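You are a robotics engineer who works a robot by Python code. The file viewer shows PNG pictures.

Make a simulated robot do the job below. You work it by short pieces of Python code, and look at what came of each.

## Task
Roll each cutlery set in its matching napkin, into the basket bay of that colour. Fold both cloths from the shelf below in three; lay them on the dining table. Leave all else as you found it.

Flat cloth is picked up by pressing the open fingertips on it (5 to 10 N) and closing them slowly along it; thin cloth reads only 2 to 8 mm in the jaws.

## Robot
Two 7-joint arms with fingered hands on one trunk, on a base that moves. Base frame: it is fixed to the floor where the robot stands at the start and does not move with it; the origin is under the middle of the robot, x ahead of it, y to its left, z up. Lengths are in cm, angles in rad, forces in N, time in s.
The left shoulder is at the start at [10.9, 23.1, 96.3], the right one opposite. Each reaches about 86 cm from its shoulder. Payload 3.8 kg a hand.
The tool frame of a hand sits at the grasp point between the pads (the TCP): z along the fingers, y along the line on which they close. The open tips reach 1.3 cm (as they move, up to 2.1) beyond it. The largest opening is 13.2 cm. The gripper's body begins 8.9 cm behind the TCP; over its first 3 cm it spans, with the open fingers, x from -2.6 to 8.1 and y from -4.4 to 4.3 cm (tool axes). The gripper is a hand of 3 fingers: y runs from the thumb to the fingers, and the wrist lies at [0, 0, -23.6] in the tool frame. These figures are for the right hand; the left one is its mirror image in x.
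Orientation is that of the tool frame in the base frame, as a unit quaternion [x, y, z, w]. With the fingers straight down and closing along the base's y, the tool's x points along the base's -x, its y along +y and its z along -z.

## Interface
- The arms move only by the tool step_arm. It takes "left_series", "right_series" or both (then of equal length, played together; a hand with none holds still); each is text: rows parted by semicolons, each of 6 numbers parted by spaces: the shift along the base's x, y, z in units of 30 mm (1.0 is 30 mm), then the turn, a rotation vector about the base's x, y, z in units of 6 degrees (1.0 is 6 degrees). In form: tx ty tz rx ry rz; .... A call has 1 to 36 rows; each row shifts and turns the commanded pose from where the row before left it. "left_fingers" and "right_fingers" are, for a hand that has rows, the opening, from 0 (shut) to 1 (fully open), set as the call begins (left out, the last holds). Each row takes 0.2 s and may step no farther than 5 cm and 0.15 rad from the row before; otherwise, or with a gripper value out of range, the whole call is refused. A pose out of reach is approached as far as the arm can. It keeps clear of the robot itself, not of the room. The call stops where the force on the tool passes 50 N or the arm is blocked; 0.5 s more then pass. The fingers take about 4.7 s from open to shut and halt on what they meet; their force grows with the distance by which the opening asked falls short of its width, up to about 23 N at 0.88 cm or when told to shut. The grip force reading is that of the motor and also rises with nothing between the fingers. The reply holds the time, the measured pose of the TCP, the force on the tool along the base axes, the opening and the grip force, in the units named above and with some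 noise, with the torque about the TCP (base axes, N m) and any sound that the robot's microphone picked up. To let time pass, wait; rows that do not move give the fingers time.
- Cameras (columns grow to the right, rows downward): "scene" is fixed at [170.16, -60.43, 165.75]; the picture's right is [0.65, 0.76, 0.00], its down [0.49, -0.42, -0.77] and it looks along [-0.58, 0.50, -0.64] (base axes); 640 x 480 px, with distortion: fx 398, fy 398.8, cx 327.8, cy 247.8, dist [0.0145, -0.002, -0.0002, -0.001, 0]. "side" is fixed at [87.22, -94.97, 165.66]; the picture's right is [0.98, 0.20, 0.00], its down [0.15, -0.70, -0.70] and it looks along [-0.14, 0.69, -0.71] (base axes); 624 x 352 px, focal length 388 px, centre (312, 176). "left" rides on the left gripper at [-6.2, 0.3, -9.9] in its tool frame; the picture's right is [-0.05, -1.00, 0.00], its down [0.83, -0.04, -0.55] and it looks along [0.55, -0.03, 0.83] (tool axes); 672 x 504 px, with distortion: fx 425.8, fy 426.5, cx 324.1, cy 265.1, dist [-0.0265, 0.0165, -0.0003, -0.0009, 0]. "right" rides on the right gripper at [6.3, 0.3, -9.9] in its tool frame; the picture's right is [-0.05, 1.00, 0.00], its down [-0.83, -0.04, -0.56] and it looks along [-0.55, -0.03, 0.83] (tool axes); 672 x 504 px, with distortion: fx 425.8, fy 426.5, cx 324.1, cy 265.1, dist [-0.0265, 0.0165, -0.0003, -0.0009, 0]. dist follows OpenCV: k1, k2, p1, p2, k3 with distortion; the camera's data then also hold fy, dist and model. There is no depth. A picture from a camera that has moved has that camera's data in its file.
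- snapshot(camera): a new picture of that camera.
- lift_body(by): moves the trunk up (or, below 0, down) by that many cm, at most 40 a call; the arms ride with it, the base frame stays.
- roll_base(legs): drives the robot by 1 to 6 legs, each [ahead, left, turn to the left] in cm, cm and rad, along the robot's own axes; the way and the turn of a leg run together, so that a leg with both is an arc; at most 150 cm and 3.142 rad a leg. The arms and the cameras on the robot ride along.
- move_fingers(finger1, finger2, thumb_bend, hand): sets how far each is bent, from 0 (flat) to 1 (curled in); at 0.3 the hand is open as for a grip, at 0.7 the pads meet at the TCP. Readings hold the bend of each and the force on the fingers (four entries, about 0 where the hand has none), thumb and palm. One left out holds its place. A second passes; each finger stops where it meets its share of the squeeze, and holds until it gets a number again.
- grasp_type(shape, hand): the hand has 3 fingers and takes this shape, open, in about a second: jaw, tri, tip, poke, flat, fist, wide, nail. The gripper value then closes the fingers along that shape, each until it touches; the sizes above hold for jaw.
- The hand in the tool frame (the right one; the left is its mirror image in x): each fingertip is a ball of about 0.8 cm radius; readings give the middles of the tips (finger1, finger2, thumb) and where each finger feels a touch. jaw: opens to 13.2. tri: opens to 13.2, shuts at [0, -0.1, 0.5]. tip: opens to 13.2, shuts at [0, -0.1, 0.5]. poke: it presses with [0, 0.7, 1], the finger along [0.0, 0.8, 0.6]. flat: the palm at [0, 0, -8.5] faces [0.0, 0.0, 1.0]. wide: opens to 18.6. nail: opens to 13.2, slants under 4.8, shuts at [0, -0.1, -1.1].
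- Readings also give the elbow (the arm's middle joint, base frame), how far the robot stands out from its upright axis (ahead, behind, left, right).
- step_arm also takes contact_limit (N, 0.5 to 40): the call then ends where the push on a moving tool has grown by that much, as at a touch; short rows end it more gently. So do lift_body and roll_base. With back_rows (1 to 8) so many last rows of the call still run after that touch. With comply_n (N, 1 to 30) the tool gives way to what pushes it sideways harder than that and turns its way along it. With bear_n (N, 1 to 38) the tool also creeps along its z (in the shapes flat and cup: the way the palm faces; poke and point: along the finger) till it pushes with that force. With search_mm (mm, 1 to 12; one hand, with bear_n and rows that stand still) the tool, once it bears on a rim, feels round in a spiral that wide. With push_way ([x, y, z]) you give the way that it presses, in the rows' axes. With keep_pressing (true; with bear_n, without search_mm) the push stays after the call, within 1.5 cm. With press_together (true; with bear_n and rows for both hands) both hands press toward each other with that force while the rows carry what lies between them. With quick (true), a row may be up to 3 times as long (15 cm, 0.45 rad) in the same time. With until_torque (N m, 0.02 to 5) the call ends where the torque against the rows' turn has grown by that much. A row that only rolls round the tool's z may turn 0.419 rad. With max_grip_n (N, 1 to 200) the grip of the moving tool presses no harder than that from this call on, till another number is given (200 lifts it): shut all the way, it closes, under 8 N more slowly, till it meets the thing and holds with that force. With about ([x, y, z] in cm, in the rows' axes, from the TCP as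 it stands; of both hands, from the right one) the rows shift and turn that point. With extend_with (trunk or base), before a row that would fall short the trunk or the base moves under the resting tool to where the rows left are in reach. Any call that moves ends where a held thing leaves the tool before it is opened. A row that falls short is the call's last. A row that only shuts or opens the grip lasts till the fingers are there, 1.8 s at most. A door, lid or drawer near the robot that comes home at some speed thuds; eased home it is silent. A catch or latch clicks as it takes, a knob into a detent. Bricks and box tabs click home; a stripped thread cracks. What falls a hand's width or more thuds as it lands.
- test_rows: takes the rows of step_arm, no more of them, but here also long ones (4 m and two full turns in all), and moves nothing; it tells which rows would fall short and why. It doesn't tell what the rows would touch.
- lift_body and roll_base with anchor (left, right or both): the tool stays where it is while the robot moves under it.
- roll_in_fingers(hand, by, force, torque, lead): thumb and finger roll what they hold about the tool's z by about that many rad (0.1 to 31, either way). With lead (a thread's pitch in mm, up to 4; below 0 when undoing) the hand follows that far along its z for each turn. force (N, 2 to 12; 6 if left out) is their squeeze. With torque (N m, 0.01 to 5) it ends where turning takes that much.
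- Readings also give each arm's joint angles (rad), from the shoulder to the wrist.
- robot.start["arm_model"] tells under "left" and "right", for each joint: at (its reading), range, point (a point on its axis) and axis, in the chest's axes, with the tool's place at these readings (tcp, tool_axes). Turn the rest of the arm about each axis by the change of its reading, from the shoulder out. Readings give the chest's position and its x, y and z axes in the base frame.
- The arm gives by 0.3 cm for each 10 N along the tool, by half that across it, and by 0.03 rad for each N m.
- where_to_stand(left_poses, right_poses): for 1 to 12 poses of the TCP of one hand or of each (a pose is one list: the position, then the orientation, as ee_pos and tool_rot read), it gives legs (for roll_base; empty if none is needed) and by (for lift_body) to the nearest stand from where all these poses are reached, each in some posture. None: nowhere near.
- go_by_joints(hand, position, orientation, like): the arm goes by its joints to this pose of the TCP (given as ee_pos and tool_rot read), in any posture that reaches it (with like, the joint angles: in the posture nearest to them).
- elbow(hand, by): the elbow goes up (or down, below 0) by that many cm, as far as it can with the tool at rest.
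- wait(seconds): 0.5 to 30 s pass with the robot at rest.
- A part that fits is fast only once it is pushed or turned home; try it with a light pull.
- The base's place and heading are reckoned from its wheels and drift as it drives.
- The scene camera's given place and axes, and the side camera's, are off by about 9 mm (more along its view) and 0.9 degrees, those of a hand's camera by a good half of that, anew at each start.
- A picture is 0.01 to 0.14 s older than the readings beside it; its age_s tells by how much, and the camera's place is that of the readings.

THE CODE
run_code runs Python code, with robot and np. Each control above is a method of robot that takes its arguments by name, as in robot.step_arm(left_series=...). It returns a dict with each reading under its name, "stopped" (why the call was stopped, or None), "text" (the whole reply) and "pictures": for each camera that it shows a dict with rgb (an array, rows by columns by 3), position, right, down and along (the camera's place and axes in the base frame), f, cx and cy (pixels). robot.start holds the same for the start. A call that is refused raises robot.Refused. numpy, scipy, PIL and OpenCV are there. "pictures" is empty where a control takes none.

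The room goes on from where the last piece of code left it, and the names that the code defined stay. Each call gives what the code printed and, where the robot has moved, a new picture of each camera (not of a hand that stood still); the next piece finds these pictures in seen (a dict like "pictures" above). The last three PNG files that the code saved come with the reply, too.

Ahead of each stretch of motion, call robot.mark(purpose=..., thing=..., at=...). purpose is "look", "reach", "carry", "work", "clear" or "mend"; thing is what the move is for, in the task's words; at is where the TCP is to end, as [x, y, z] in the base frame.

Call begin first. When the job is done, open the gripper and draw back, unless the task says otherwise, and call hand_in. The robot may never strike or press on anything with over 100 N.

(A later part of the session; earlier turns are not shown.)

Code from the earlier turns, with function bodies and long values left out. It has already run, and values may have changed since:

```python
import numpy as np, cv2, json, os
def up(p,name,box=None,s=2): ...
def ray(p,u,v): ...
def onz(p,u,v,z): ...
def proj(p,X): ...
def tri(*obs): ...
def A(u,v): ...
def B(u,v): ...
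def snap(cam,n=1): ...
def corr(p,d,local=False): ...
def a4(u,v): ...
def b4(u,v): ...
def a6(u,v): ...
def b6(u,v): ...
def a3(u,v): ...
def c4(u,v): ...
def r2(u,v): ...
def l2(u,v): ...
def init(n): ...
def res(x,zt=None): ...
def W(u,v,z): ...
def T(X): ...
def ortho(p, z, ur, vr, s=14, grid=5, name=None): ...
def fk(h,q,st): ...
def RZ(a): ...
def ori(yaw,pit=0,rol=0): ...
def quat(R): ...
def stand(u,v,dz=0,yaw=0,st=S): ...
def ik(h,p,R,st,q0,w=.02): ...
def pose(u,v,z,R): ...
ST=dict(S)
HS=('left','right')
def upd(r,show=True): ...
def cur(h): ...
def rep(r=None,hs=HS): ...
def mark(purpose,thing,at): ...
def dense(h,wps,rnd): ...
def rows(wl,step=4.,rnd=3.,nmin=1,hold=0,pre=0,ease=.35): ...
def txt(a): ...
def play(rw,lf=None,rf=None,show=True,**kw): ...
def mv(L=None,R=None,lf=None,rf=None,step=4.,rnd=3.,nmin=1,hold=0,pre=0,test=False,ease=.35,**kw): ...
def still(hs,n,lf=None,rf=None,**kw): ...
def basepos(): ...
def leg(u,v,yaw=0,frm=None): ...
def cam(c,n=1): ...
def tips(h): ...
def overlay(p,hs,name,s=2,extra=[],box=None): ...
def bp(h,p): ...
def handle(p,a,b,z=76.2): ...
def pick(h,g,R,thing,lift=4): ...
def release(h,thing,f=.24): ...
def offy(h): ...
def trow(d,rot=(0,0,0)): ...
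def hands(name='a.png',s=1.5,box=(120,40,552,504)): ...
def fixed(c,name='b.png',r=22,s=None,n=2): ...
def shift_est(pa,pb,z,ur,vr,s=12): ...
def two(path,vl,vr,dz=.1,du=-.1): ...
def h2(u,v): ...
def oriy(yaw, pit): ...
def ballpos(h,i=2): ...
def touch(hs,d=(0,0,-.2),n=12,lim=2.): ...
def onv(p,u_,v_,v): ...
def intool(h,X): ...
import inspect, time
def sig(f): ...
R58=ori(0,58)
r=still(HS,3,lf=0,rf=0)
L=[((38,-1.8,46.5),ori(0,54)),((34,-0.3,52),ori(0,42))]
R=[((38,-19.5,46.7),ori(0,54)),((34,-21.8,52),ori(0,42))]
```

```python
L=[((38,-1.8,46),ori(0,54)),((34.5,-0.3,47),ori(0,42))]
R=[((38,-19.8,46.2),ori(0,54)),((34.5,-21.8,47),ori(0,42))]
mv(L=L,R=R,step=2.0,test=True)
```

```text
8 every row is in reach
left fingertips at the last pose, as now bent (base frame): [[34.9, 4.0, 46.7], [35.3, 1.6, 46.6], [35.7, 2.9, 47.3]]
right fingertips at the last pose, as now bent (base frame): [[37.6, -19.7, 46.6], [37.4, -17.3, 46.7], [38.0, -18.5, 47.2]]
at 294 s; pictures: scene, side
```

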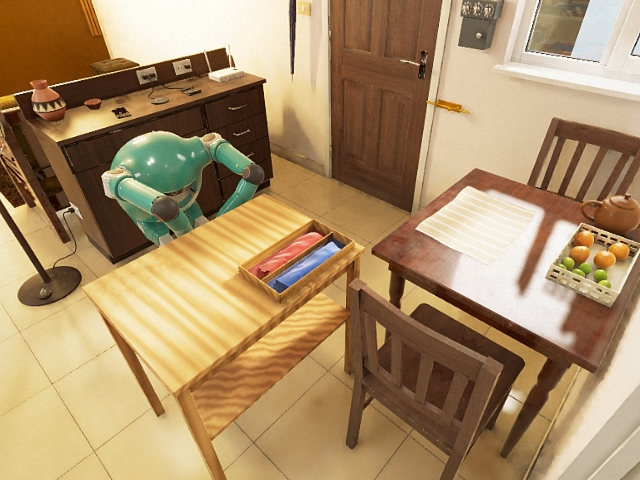

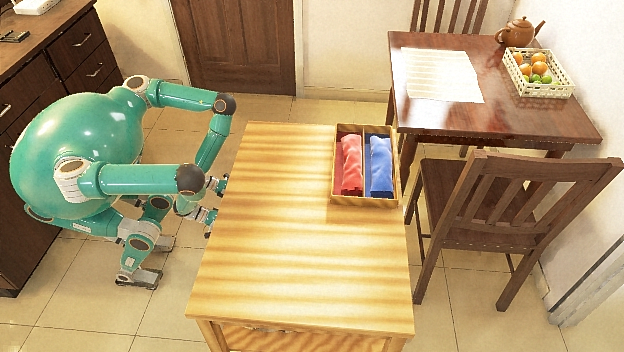

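```python
mark('carry','yellow cloth',(34.5,-0.3,47))
r=mv(L=L,R=R,step=2.0)
hands('a.png',1.3,(0,0,672,504))
```

```text
t 296.0 stopped: None {}
  l [34.46 -0.3  47.03] F [0.  0.2 0. ] gap 0.0 grip 23.2 ff [0.1, 0.0, 0.1, 0.0, 0.1, 0.0] q [ 2.36  0.65 -2.2   2.34 -2.64  1.52  2.54]
  r [ 34.48 -21.76  47.01] F [-1.4 -0.5  0.7] gap 0.0 grip 22.8 ff [0.0, 0.1, 0.0, 0.0, 0.1, 0.0] q [ 2.44  0.77 -2.42  2.43 -2.81  1.43  2.61]
at 296 s; pictures: scene, right, left, side, a.png
```

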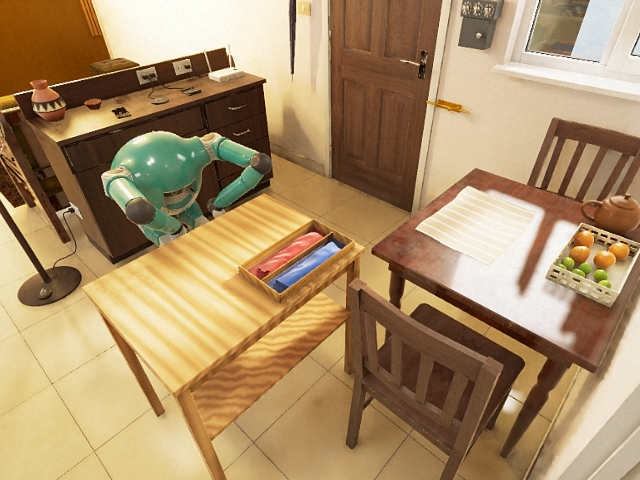

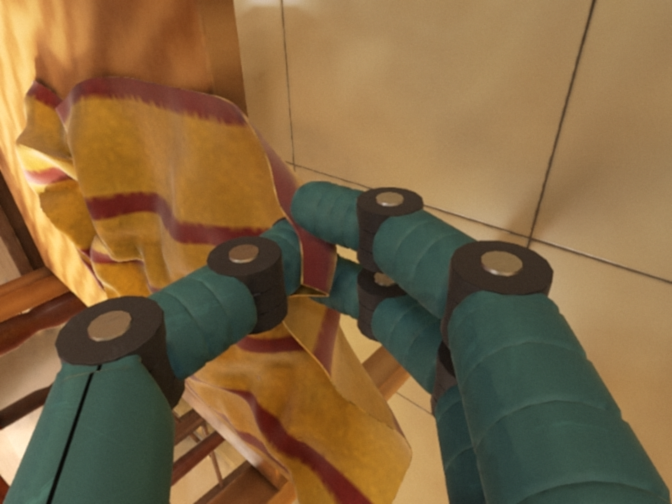

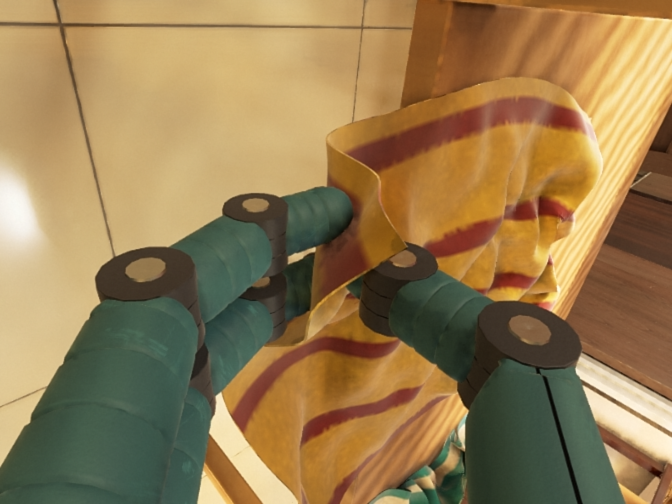

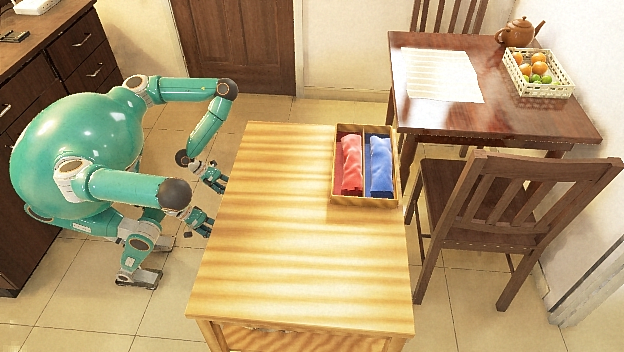

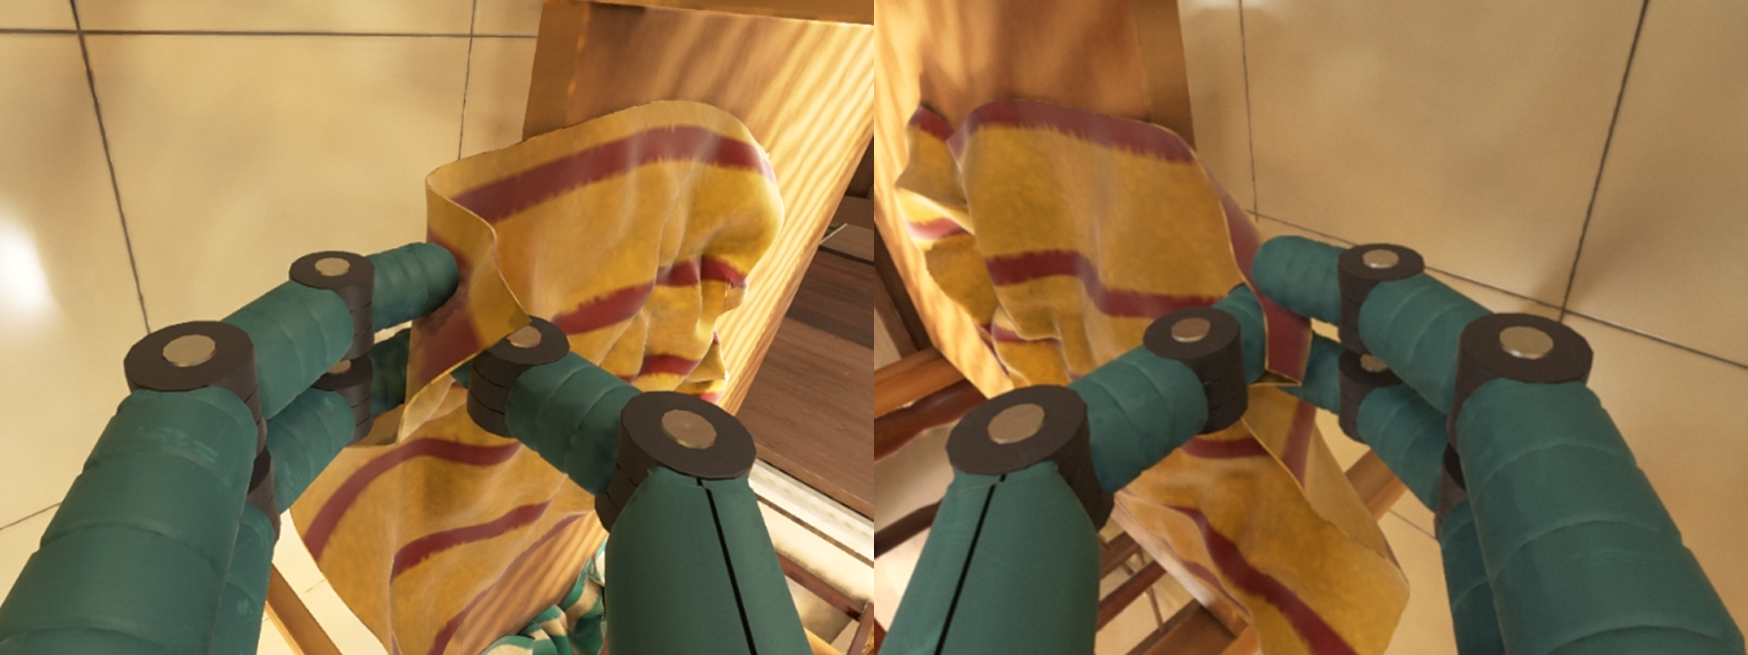

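```python
mark('carry','yellow cloth',(34.5,-0.3,59))
r=robot.lift_body(by=12);upd(r)
print(ST['trunk travel left (down, up)'],ST['chest position'],ST['chest axes'])
L=[((33,1.5,75),ori(0,42)),((33,2.5,108),ori(0,45))]
R=[((33,-21,75),ori(0,42)),((33,-20.5,108),ori(0,45))]
mv(L=L,R=R,step=4.5,test=True)
```

```text
t 298.2 stopped: None {}
  l [34.46 -0.31 58.99] F [-0.2  0.1 -0.3] gap 0.0 grip 22.8 ff [0.0, 0.0, 0.0, 0.1, 0.0, 0.1] q [ 1.61  0.83 -1.51  2.25 -2.86  1.67  1.86]
  r [ 34.56 -21.81  58.86] F [-0.9 -0.5  1.3] gap 0.0 grip 23.0 ff [0.0, 0.0, 0.0, 0.1, 0.0, 0.0] q [ 1.88  1.02 -1.89  2.34 -2.87  1.45  2.09]
[-24.5, 23.7] [-5.81, -9.23, 95.01] [[0.8082, 0.0854, -0.5827], [-0.1051, 0.9945, 0.0], [0.5795, 0.0612, 0.8127]]
15 left hand would fall short: row 6, 7 (row 6: joint 4, 6 at its end (1 is at the shoulder); short by 2.1 cm and 0.0 rad; another posture of the arm reaches the last pose; with extend_with the robot looks for a place from which the rows are in reach)
right hand would fall short: row 5, 6, 7, 8, 9, 10, 11, 12, 13 (row 5: joint 3, 4 at its end (1 is at the shoulder); short by 3.4 cm and 0.0 rad; another posture of the arm reaches the last pose; with extend_with the robot looks for a place from which the rows are in reach)
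left fingertips at the last pose, as now bent (base frame): [[33.3, 6.6, 107.7], [33.5, 4.2, 107.6], [33.9, 5.5, 108.4]]
right fingertips at the last pose, as now bent (base frame): [[36.0, -18.6, 107.8], [35.7, -16.2, 107.8], [36.3, -17.3, 108.4]]
at 299 s; pictures: scene, right, left, side
```

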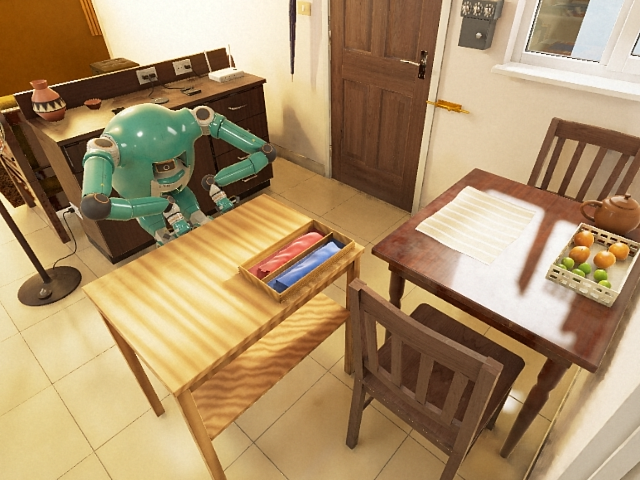

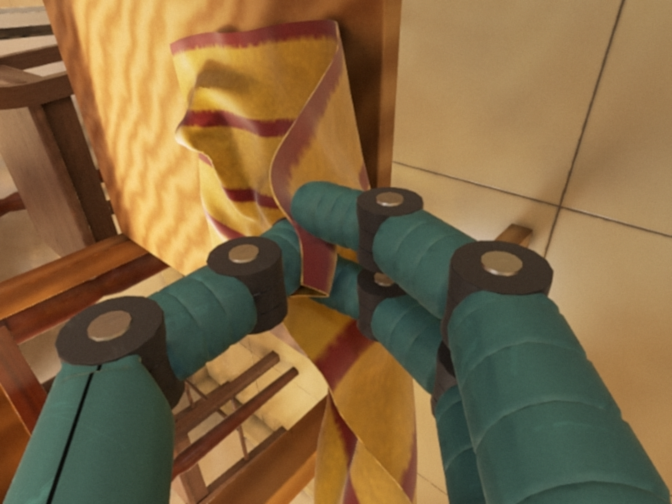

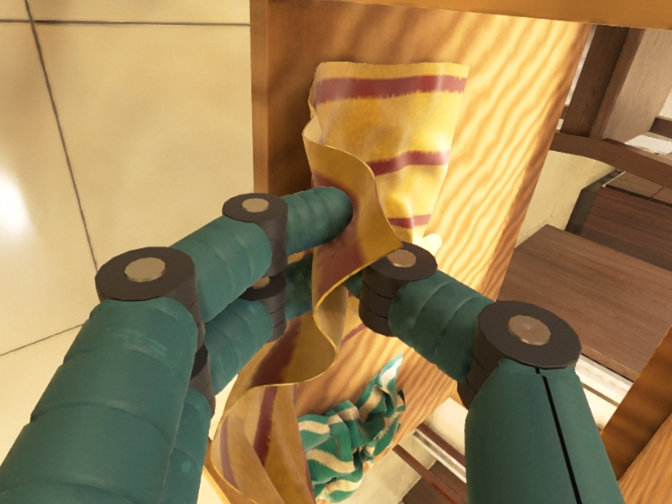

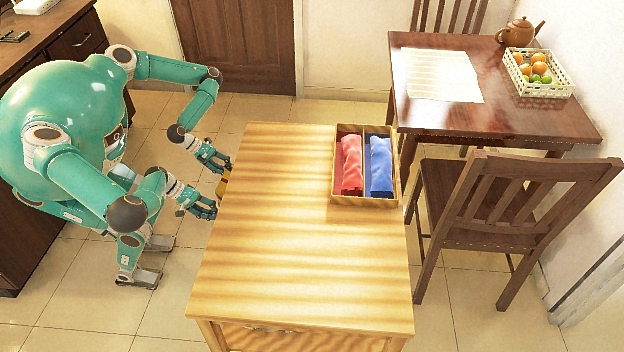

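```python
pl=cam('left',2);pr=cam('right',2)
a=ortho(pl,44.0,(38,72),(-60,8),s=14,grid=5,name='a.png')
b=ortho(pr,44.0,(38,72),(-60,8),s=14,grid=5,name='b.png')
hands('c.png',1.3,(0,0,672,504))
```

```text
at 299 s; pictures: a.png, b.png, c.png
```

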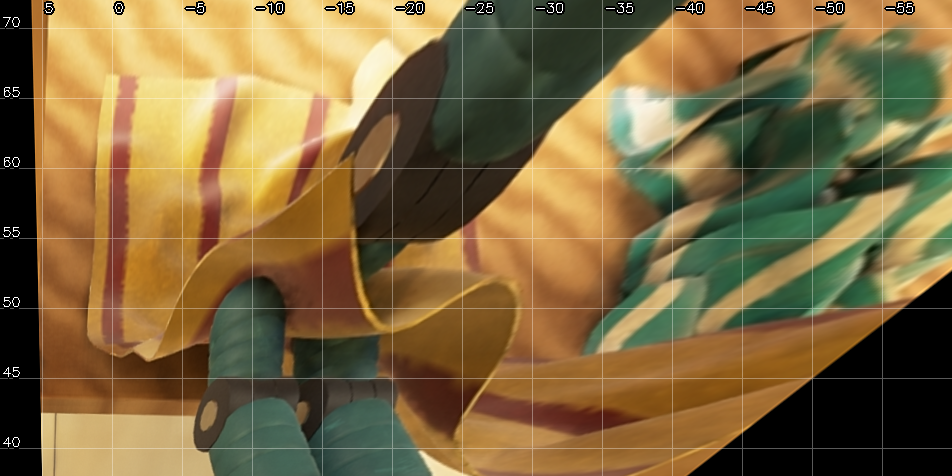

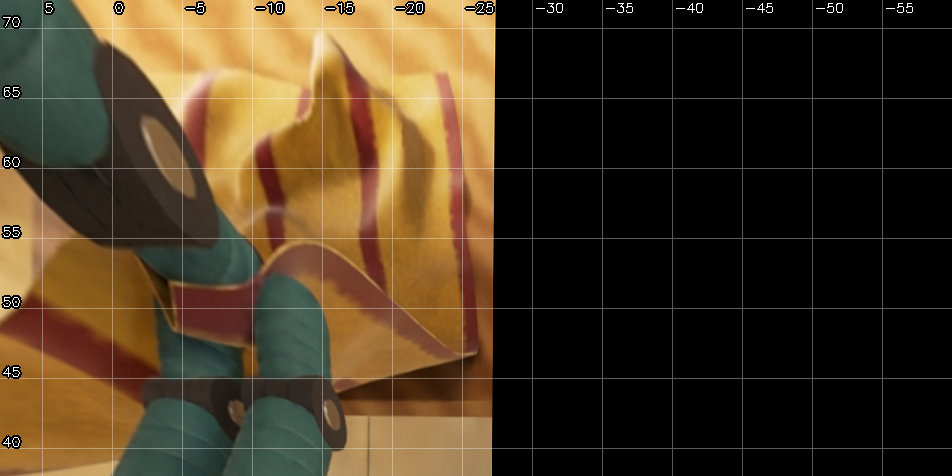

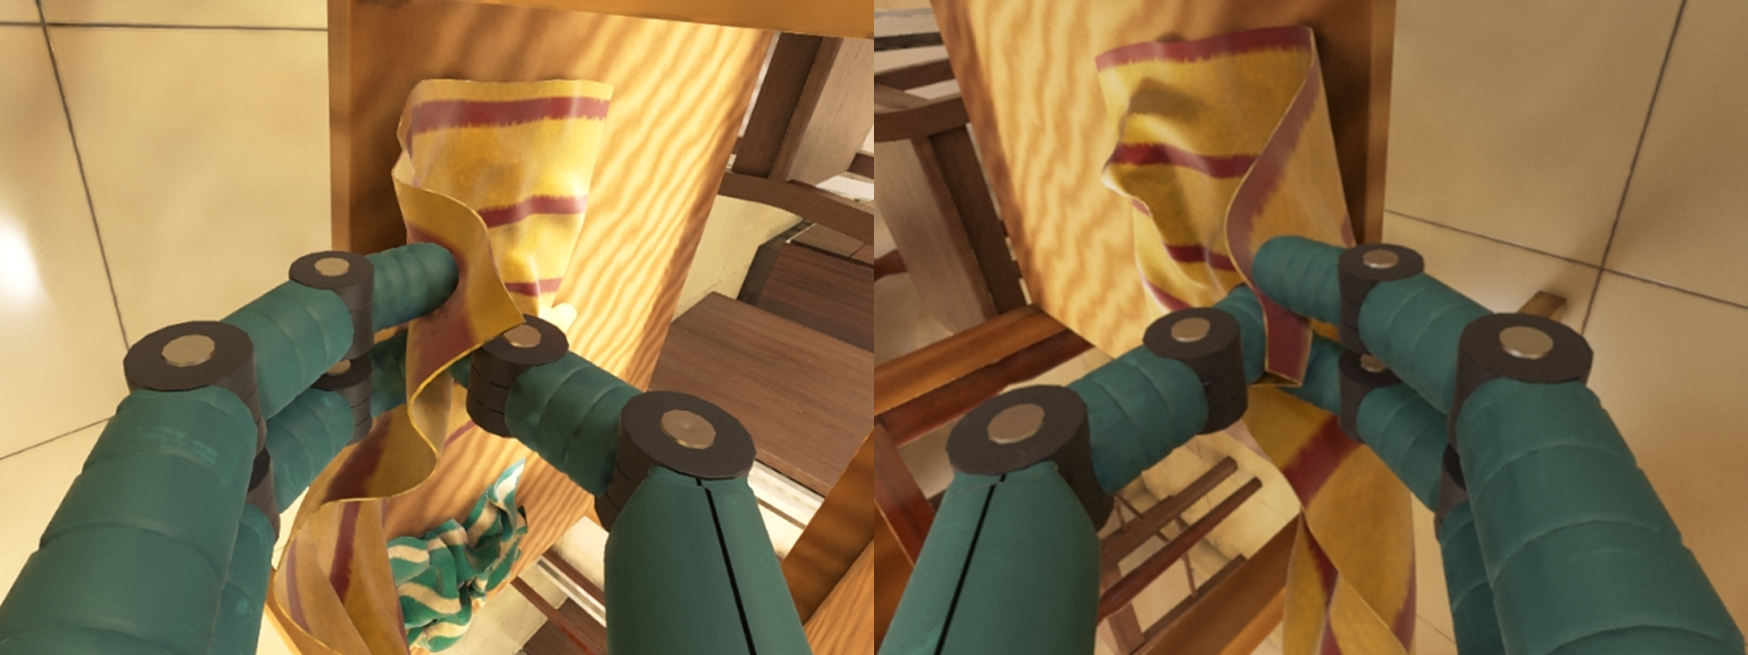

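```python
for p1,p2,zt,ut in [(10,25,120,36),(5,45,120,38),(15,30,120,36)]:
    L=[((34,1.5,72),ori(0,p1)),((34,3.7,92),ori(0,p1)),((ut,3.7,zt-1),ori(0,p2))]
    R=[((34,-21.5,72),ori(0,p1)),((34,-20.7,92),ori(0,p1)),((ut,-20.7,zt),ori(0,p2))]
    mv(L=L,R=R,step=4.5,test=True)
```

```text
20 left hand would fall short: row 19, 20 (row 19: joint 1, 6 at its end (1 is at the shoulder); short by 0.8 cm and 0.0 rad; the last pose is in reach with the trunk moved by 5.0 cm; with extend_with the robot looks for a place from which the rows are in reach)
right hand would fall short: row 19, 20 (row 19: joint 1, 6 at its end (1 is at the shoulder); short by 2.2 cm and 0.017 rad; the last pose is in reach with the trunk moved by 5.0 cm; with extend_with the robot looks for a place from which the rows are in reach)
left fingertips at the last pose, as now bent (base frame): [[36.0, 8.2, 118.7], [36.2, 5.8, 118.5], [36.8, 7.0, 119.1]]
right fingertips at the last pose, as now bent (base frame): [[38.9, -18.5, 119.7], [38.6, -16.1, 119.7], [39.3, -17.2, 120.1]]
21 every row is in reach
left fingertips at the last pose, as now bent (base frame): [[38.1, 8.4, 118.7], [38.3, 6.0, 118.6], [38.7, 7.3, 119.4]]
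right fingertips at the last pose, as now bent (base frame): [[41.0, -18.2, 119.8], [40.7, -15.8, 119.8], [41.2, -17.0, 120.4]]
19 left hand would fall short: row 19 (row 19: joint 1, 6 at its end (1 is at the shoulder); short by 1.2 cm and 0.017 rad; the last pose is in reach with the trunk moved by 5.0 cm; with extend_with the robot looks for a place from which the rows are in reach)
right hand would fall short: row 19 (row 19: joint 1, 6 at its end (1 is at the shoulder); short by 2.4 cm and 0.017 rad; the last pose is in reach with the trunk moved by 5.0 cm; with extend_with the robot looks for a place from which the rows are in reach)
left fingertips at the last pose, as now bent (base frame): [[36.0, 8.2, 118.7], [36.3, 5.8, 118.6], [36.8, 7.0, 119.2]]
right fingertips at the last pose, as now bent (base frame): [[38.9, -18.4, 119.8], [38.6, -16.1, 119.8], [39.3, -17.2, 120.2]]
at 299 s; pictures: scene, side
```

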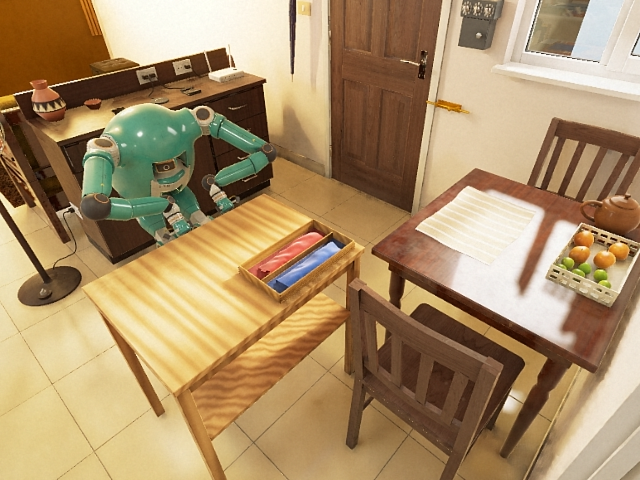

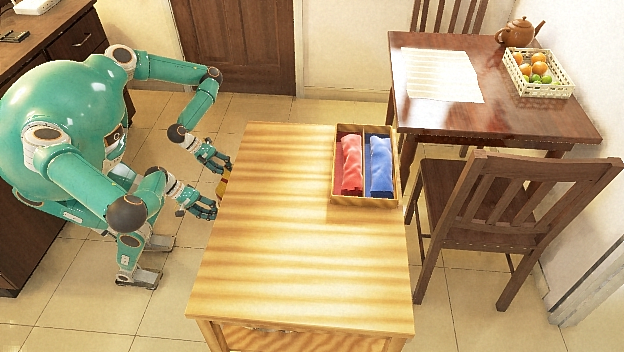

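```python
mark('carry','yellow cloth',(38,3.5,119))
L=[((34,1.5,72),ori(0,5)),((34,3.5,92),ori(0,5)),((38,3.5,119),ori(0,45))]
R=[((34,-21.5,72),ori(0,5)),((34,-20.5,92),ori(0,5)),((38,-20.5,120),ori(0,45))]
r=mv(L=L,R=R,step=4.0)
fixed((38,-8,99),'b.png',30)
hands('a.png',1.3,(0,0,672,504))
```

```text
t 303.9 stopped: None {}
  l [ 38.04   3.52 119.03] F [-0.4  0.3  0. ] gap 0.0 grip 23.2 ff [0.1, 0.1, 0.1, 0.0, 0.1, 0.0] q [ 2.9   1.06 -1.12  1.6  -1.59  1.93  1.12]
  r [ 37.93 -20.47 120.13] F [-1.  -0.6  0.8] gap 0.0 grip 22.9 ff [0.0, 0.1, 0.1, 0.0, 0.1, 0.0] q [ 2.97  1.09 -1.21  1.56 -1.54  1.89  1.07]
at 305 s; pictures: scene, right, left, side, b.png, a.png
```

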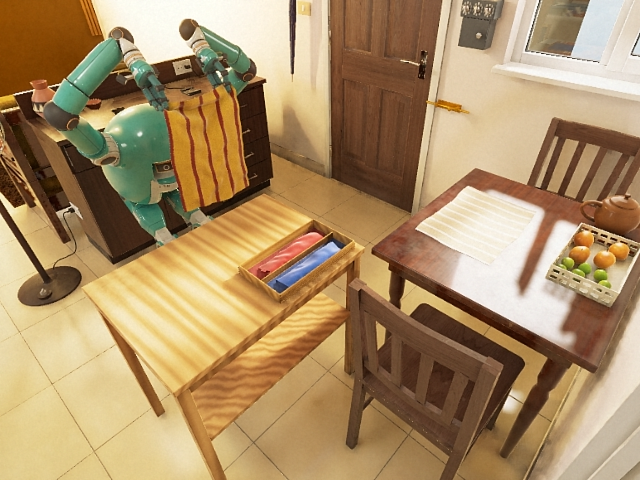

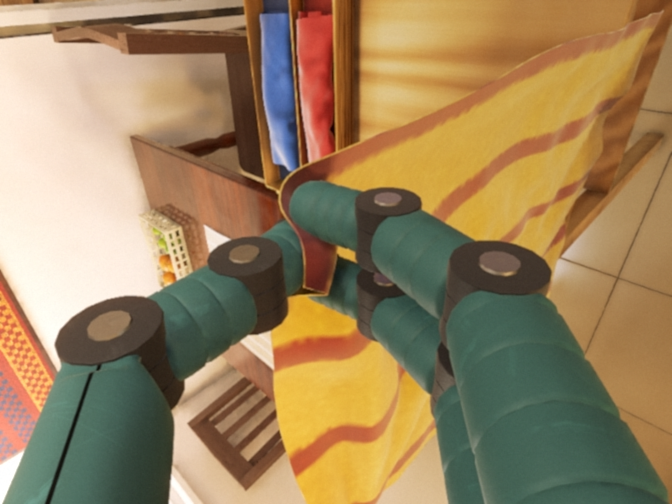

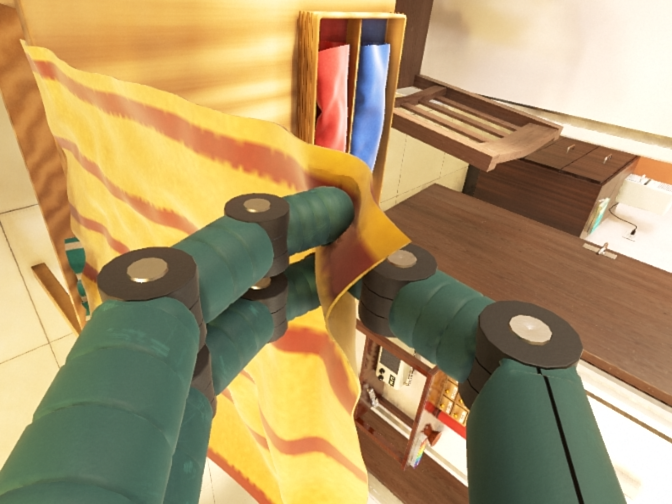

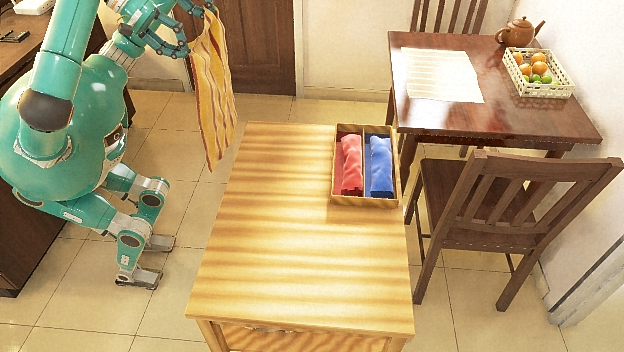

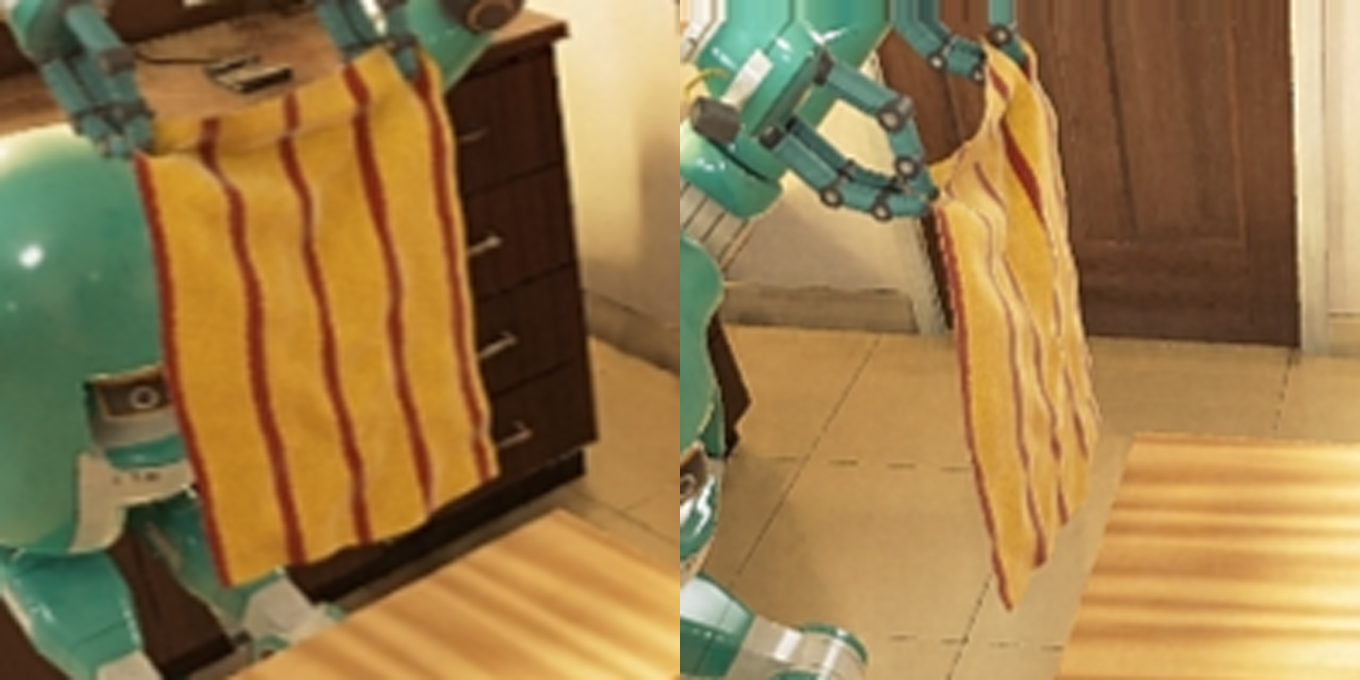

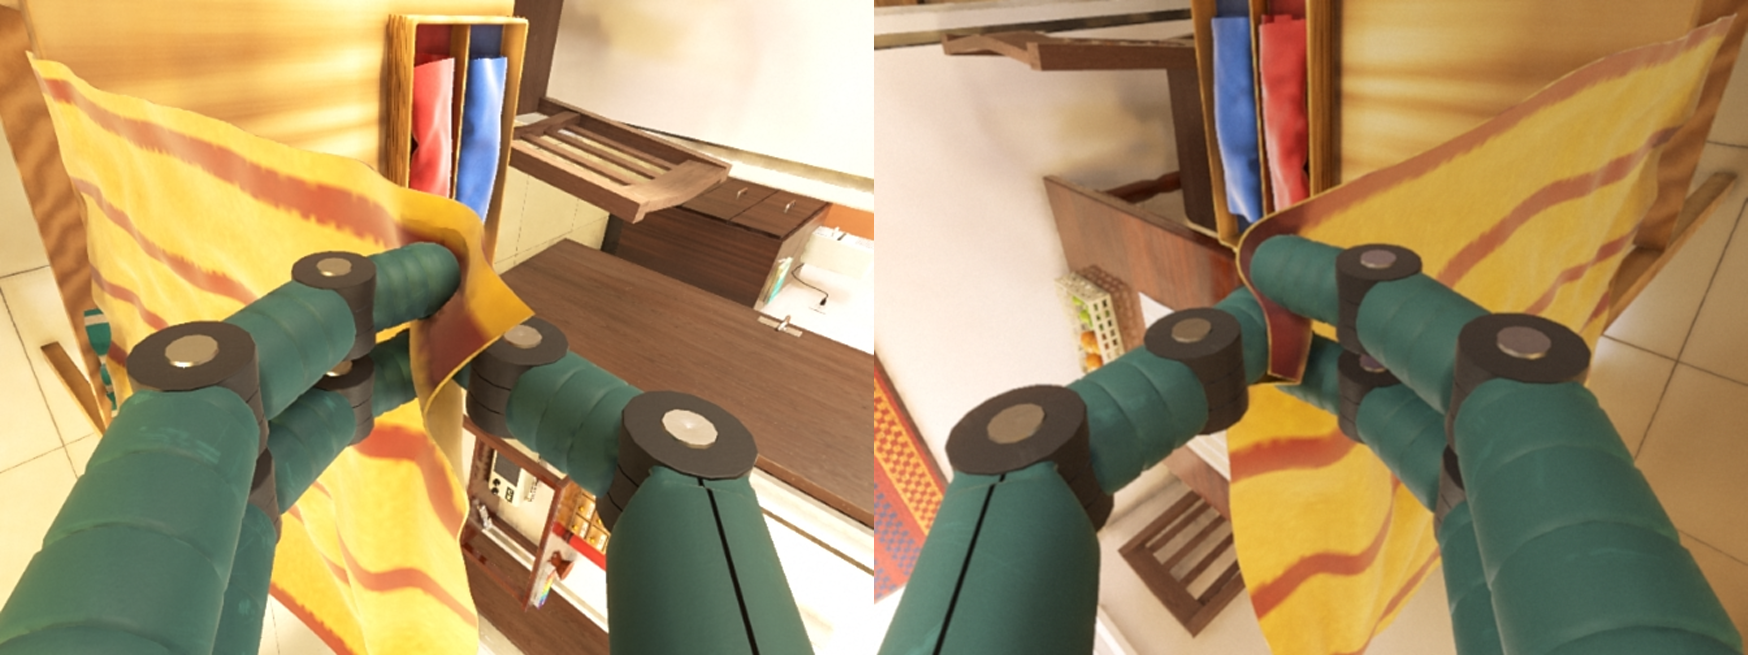

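```python
ps=cam('scene',3);pd=cam('side',3);pl=cam('left',2);pr=cam('right',2)
up(ps,'a.png',(150,70,270,225),6)
up(pd,'b.png',(165,0,255,185),5)
hands('c.png',1.3,(0,0,672,504))
```

```text
at 305 s; pictures: a.png, b.png, c.png
```

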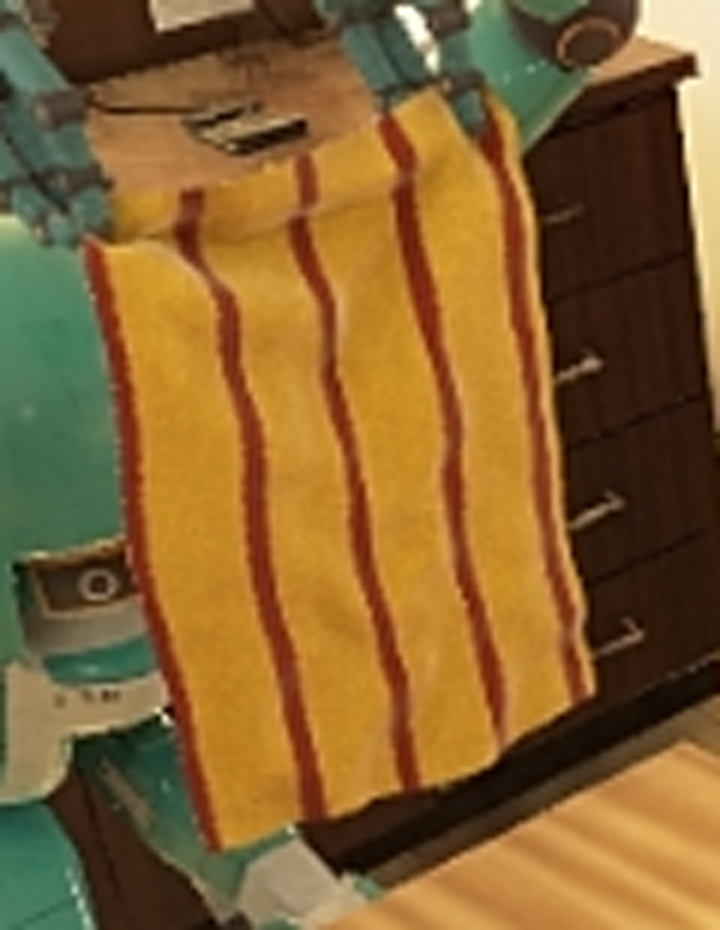

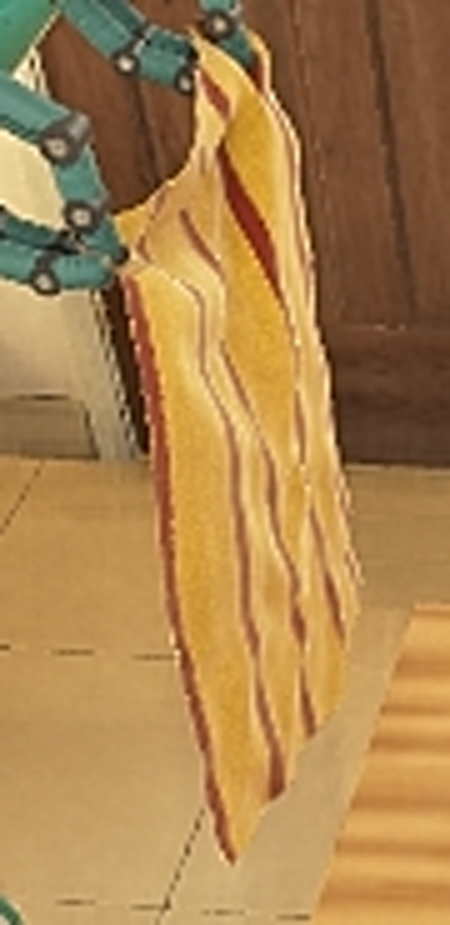

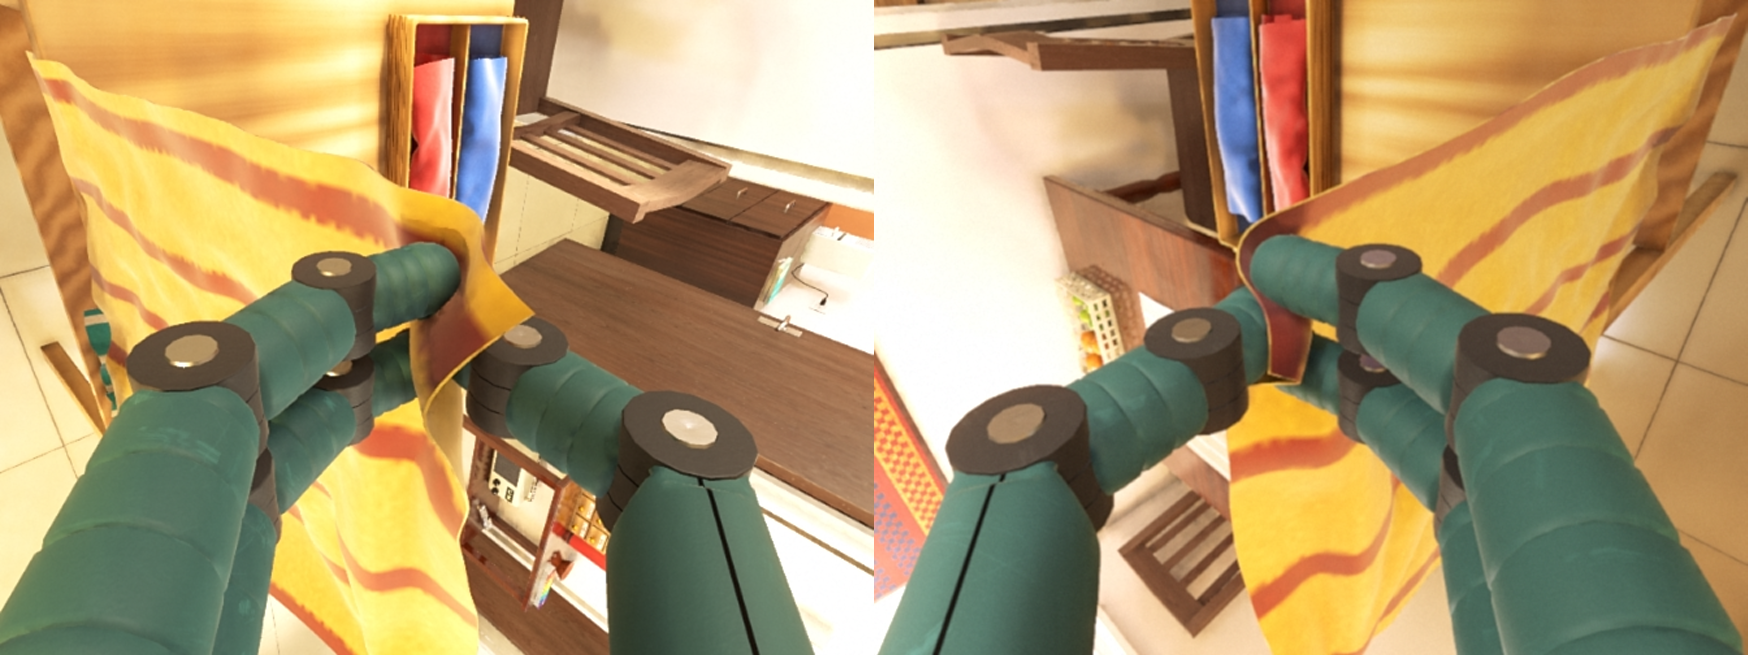

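```python
def S6(x,y): return (ps,150+x/6-0.5,70+y/6-0.5)
def D5(x,y): return (pd,165+x/5-0.5,y/5-0.5)
def show(nm,*o):
    r=tri(*o)
    print(nm,r)
show('BR',S6(207,853),D5(233,864),(pr,(1737-874)/1.3,16/1.3))
show('BR2',S6(207,853),D5(233,864))
show('BL',S6(596,692),(pl,27/1.3,52/1.3))
show('s2',S6(315,820),D5(275,798))
show('s3',S6(408,790),D5(310,737))
show('top2',S6(192,190),D5(160,192))
show('top4',S6(385,118),D5(200,70))
```

```text
BR (array([ 41. , -19.9,  81.7]), [0.35, 0.09, 0.43])
BR2 (array([ 41.2, -20.3,  81.9]), [0.07, 0.07])
BL (array([40. ,  9. , 81.3]), [0.36, 0.36])
s2 (array([ 40.9, -13.1,  80.9]), [0.06, 0.06])
s3 (array([40.7, -6.5, 80.2]), [0.04, 0.04])
top2 (array([ 41.1, -11.2, 120.4]), [0.04, 0.04])
top4 (array([ 37.6,   2.2, 120.5]), [0.01, 0.01])
at 305 s; pictures: none, as the robot has not moved
```

```python
import cv2
def simlay(path,c=1.5,mu=0.6,muc=0.7,Lg=38.0,tail=2.0,speed=12.0,dt=0.001,release=True,damp=3.0,th=0.25):
    # x along lay direction (toward robot = +), z height over table; path: [(x,z,pit)], pit>0: cloth leaves toward -x
    n=int(round(Lg+tail))+1; h=(Lg+tail)/(n-1); g=981.; B=g*c**3
    ig=int(round(Lg/h))
    x0,z0,p0=path[0]
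    P=np.stack([np.full(n,x0,float),z0-Lg+np.arange(n)*h],1); V=np.zeros_like(P)
    seg=[(np.array(path[i],float),np.array(path[i+1],float)) for i in range(len(path)-1)]
    I,J=np.meshgrid(np.arange(n),np.arange(n-1),indexing='ij'); far=(np.abs(I-J-0.5)>2)
    snaps=[]
    def step(q,held):
        nonlocal P,V
        K=P[:-2]-2*P[1:-1]+P[2:]; F=np.zeros_like(P); k=B/h**4
        F[:-2]-=k*K;F[1:-1]+=2*k*K;F[2:]-=k*K; F[:,1]-=g
        V=(V+dt*F)*(1-damp*dt); Q=P+dt*V; w=np.ones(n)
        if held:
            d=np.array([np.sin(np.radians(q[2])),np.cos(np.radians(q[2]))])
            for j in (ig,ig+1): Q[j]=q[:2]+d*(j-ig)*h; w[j]=0
        for it in range(3):
            for o in (0,1):
                a=np.arange(o,n-1,2);D=Q[a+1]-Q[a];l=np.hypot(D[:,0],D[:,1]);s=(l-h)/l/np.maximum(w[a]+w[a+1],1e-9)
                Q[a]+=(w[a]*s)[:,None]*D;Q[a+1]-=(w[a+1]*s)[:,None]*D
        pen=np.maximum(0.1-Q[:,1],0);Q[:,1]+=pen;dx=Q[:,0]-P[:,0];Q[:,0]-=np.clip(dx,-mu*pen,mu*pen)
        D=Q[1:]-Q[:-1];Rr=Q[:,None]-Q[None,:-1];t=np.clip((Rr*D).sum(2)/(D*D).sum(1),0,1);E=Rr-t[...,None]*D;dist=np.hypot(E[...,0],E[...,1]);dist[~far]=9
        j=dist.argmin(1);i=np.where(dist[np.arange(n),j]<th)[0]
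        if len(i):
            j=j[i];tt=t[i,j][:,None];dd=dist[i,j][:,None];N=E[i,j]/dd;p=(th-dd)*0.5
            rel=(Q[i]-P[i])-((1-tt)*(Q[j]-P[j])+tt*(Q[j+1]-P[j+1]));Tn=np.stack([-N[:,1],N[:,0]],1);rt=(rel*Tn).sum(1)[:,None]*0.5
            C=0.5*(N*p-Tn*np.clip(rt,-muc*p,muc*p))
            np.add.at(Q,i,C*w[i,None]);np.add.at(Q,j,-C*(1-tt)*w[j,None]);np.add.at(Q,j+1,-C*tt*w[j+1,None])
        V=(Q-P)/dt;P=Q
    for a,b in seg:
        m=max(int(np.hypot(*(b-a)[:2])/speed/dt),100)
        for s in range(m): step(a+(b-a)*(s+1)/m,True)
        snaps.append(P.copy())
    for s in range(300): step(b,True)
    snaps.append(P.copy())
    if release:
        for s in range(500): step(b,False)
        snaps.append(P.copy())
    return snaps
def rep(P):
    x=P[:,0];n=len(x);i1=np.argmax(x[:n*6//10]);i2=i1+np.argmin(x[i1:])
    return 'tail %.1f fold1 %.1f (s%d) fold2 %.1f (s%d) end %.1f  hmax %.1f'%(x[0],x[i1],i1,x[i2],i2,x[-1],P[:,1].max())
def draw(sn,name=None,s=12):
    im=np.full((42*s,32*s,3),255,np.uint8)
    for k,P in enumerate(sn):
        col=tuple(int(v) for v in cv2.applyColorMap(np.uint8([[255*k//max(len(sn)-1,1)]]),cv2.COLORMAP_JET)[0,0])
        cv2.polylines(im,[np.int32(np.stack([(P[:,0]+9)*s,(41-P[:,1])*s],1))],False,col,1 if k<len(sn)-1 else 2,cv2.LINE_AA)
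    for x in (0,13): cv2.line(im,((x+9)*s,0),((x+9)*s,42*s),(180,180,180),1)
    return im
t0=time.time()
ims=[]
path=[(-2,39,20),(0,38,20),(7,33,20),(14,26,20),(13,22,10),(0,13,10),(-1,10,10),(4,6,25),(11,2.5,35)]
for c in (1.1,1.6):
    sn=simlay(path,c=c);print(c,rep(sn[-1]),time.time()-t0);ims.append(draw(sn))
cv2.imwrite('a.png',np.hstack(ims))
```

```text
1.1 tail -1.7 fold1 13.3 (s17) fold2 2.3 (s28) end 13.9  hmax 1.1 1.4976906776428223
1.6 tail -2.5 fold1 14.5 (s17) fold2 2.5 (s29) end 13.5  hmax 0.6 2.901820182800293
at 305 s; pictures: a.png
```

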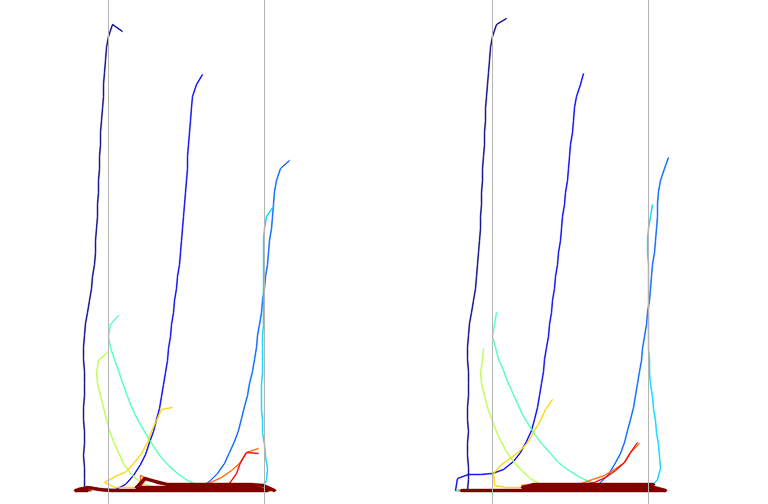

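```python
def simlay(path,c=1.5,mu=0.6,muc=0.7,Lg=38.0,tail=2.0,speed=10.0,dt=0.0007,release=True,damp=4.0,th=0.25,P0=None):
    n=int(round(Lg+tail))+1; h=(Lg+tail)/(n-1); g=981.; B=g*c**3
    ig=int(round(Lg/h))
    x0,z0,p0=path[0]
    if P0 is None:
        P=np.stack([np.full(n,x0,float),z0-Lg+np.arange(n)*h],1)
    else: P=P0.copy()
    V=np.zeros_like(P)
    seg=[(np.array(path[i],float),np.array(path[i+1],float)) for i in range(len(path)-1)]
    I,J=np.meshgrid(np.arange(n),np.arange(n-1),indexing='ij'); far=(np.abs(I-J-0.5)>2)
    snaps=[]
    def step(q,held):
        nonlocal P,V
        D=P[1:]-P[:-1];l2=(D*D).sum(1)
        ang=np.arctan2(D[:-1,0]*D[1:,1]-D[:-1,1]*D[1:,0],(D[:-1]*D[1:]).sum(1))
        M=np.zeros(n);M[1:-1]=B/h**2*ang
        G=((M[:-1]-M[1:])/l2)[:,None]*np.stack([-D[:,1],D[:,0]],1)
        F=np.zeros_like(P);F[1:]-=G;F[:-1]+=G;F[:,1]-=g
        V=(V+dt*F)*(1-damp*dt); V[1:-1]+=0.01*(V[:-2]+V[2:]-2*V[1:-1]); Q=P+dt*V; w=np.ones(n)
        if held:
            d=np.array([np.sin(np.radians(q[2])),np.cos(np.radians(q[2]))])
            for j in (ig,ig+1): Q[j]=q[:2]+d*(j-ig)*h; w[j]=0
        for it in range(2):
            for o in (0,1):
                a=np.arange(o,n-1,2);D=Q[a+1]-Q[a];l=np.hypot(D[:,0],D[:,1]);s=(l-h)/l/np.maximum(w[a]+w[a+1],1e-9)
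                Q[a]+=(w[a]*s)[:,None]*D;Q[a+1]-=(w[a+1]*s)[:,None]*D
        pen=np.maximum(0.1-Q[:,1],0);Q[:,1]+=pen;dx=Q[:,0]-P[:,0];Q[:,0]-=np.clip(dx,-mu*pen,mu*pen)
        D=Q[1:]-Q[:-1];Rr=Q[:,None]-Q[None,:-1];t=np.clip((Rr*D).sum(2)/(D*D).sum(1),0,1);E=Rr-t[...,None]*D;dist=np.hypot(E[...,0],E[...,1]);dist[~far]=9
        j=dist.argmin(1);i=np.where(dist[np.arange(n),j]<th)[0]
        if len(i):
            j=j[i];tt=t[i,j][:,None];dd=dist[i,j][:,None];N=E[i,j]/dd;p=(th-dd)*0.5
            rel=(Q[i]-P[i])-((1-tt)*(Q[j]-P[j])+tt*(Q[j+1]-P[j+1]));Tn=np.stack([-N[:,1],N[:,0]],1);rt=(rel*Tn).sum(1)[:,None]*0.5
            C=0.5*(N*p-Tn*np.clip(rt,-muc*p,muc*p))
            np.add.at(Q,i,C*w[i,None]);np.add.at(Q,j,-C*(1-tt)*w[j,None]);np.add.at(Q,j+1,-C*tt*w[j+1,None])
        V=(Q-P)/dt;P=Q
    if P0 is None:
        for s in range(600): step(seg[0][0]*np.array([1,1,min(s/300,1)]),True)
    for a,b in seg:
        m=max(int(np.hypot(*(b-a)[:2])/speed/dt),100)
        for s in range(m): step(a+(b-a)*(s+1)/m,True)
        snaps.append(P.copy())
    for s in range(400): step(b,True)
    snaps.append(P.copy())
    if release:
        for s in range(700): step(b,False)
        snaps.append(P.copy())
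    return snaps
t0=time.time()
ims=[]
path=[(-2,39,20),(0,38,20),(7,33,20),(14,27,20),(12,24,10),(-2,15,10),(-3,10,10),(3,6,25),(10,2.5,35)]
for c in (0.9,1.3,1.7):
    sn=simlay(path,c=c);print(c,rep(sn[-1]),time.time()-t0);ims.append(draw(sn))
cv2.imwrite('a.png',np.hstack(ims))
```

```text
0.9 tail -2.0 fold1 12.0 (s14) fold2 -0.5 (s27) end 12.2  hmax 1.0 2.160569906234741
1.3 tail -2.1 fold1 11.9 (s14) fold2 -0.1 (s27) end 12.5  hmax 1.4 4.288464069366455
1.7 tail -1.9 fold1 11.4 (s14) fold2 -0.4 (s26) end 12.5  hmax 1.8 6.39577317237854
at 305 s; pictures: a.png
```

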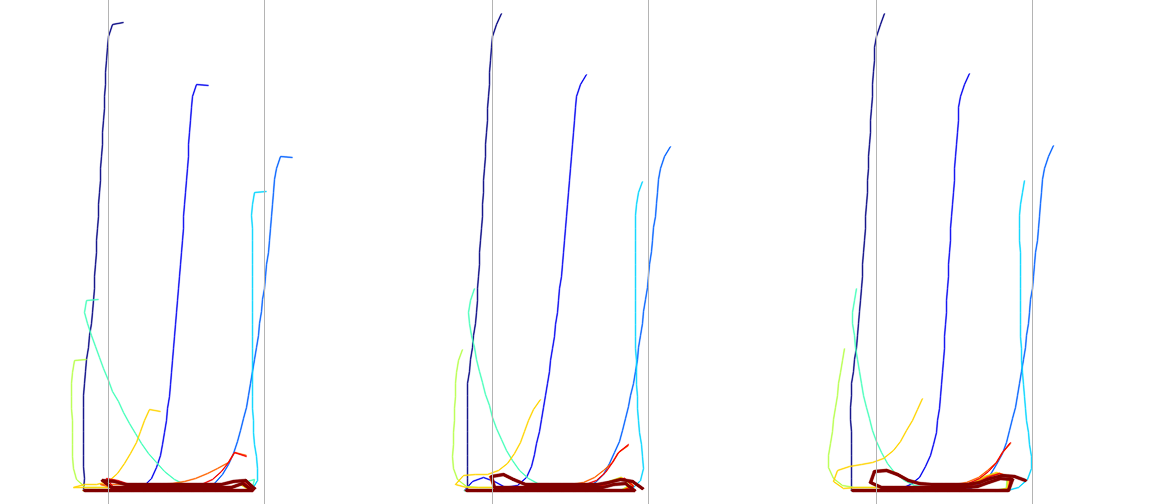

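```python
ps=cam('scene',3);pd=cam('side',3)
a=ortho(ps,74.2,(88,178),(0,110),s=8,grid=10,name='a.png')
b=ortho(pd,74.2,(88,178),(0,110),s=8,grid=10,name='b.png')
```

```text
at 305 s; pictures: a.png, b.png
```

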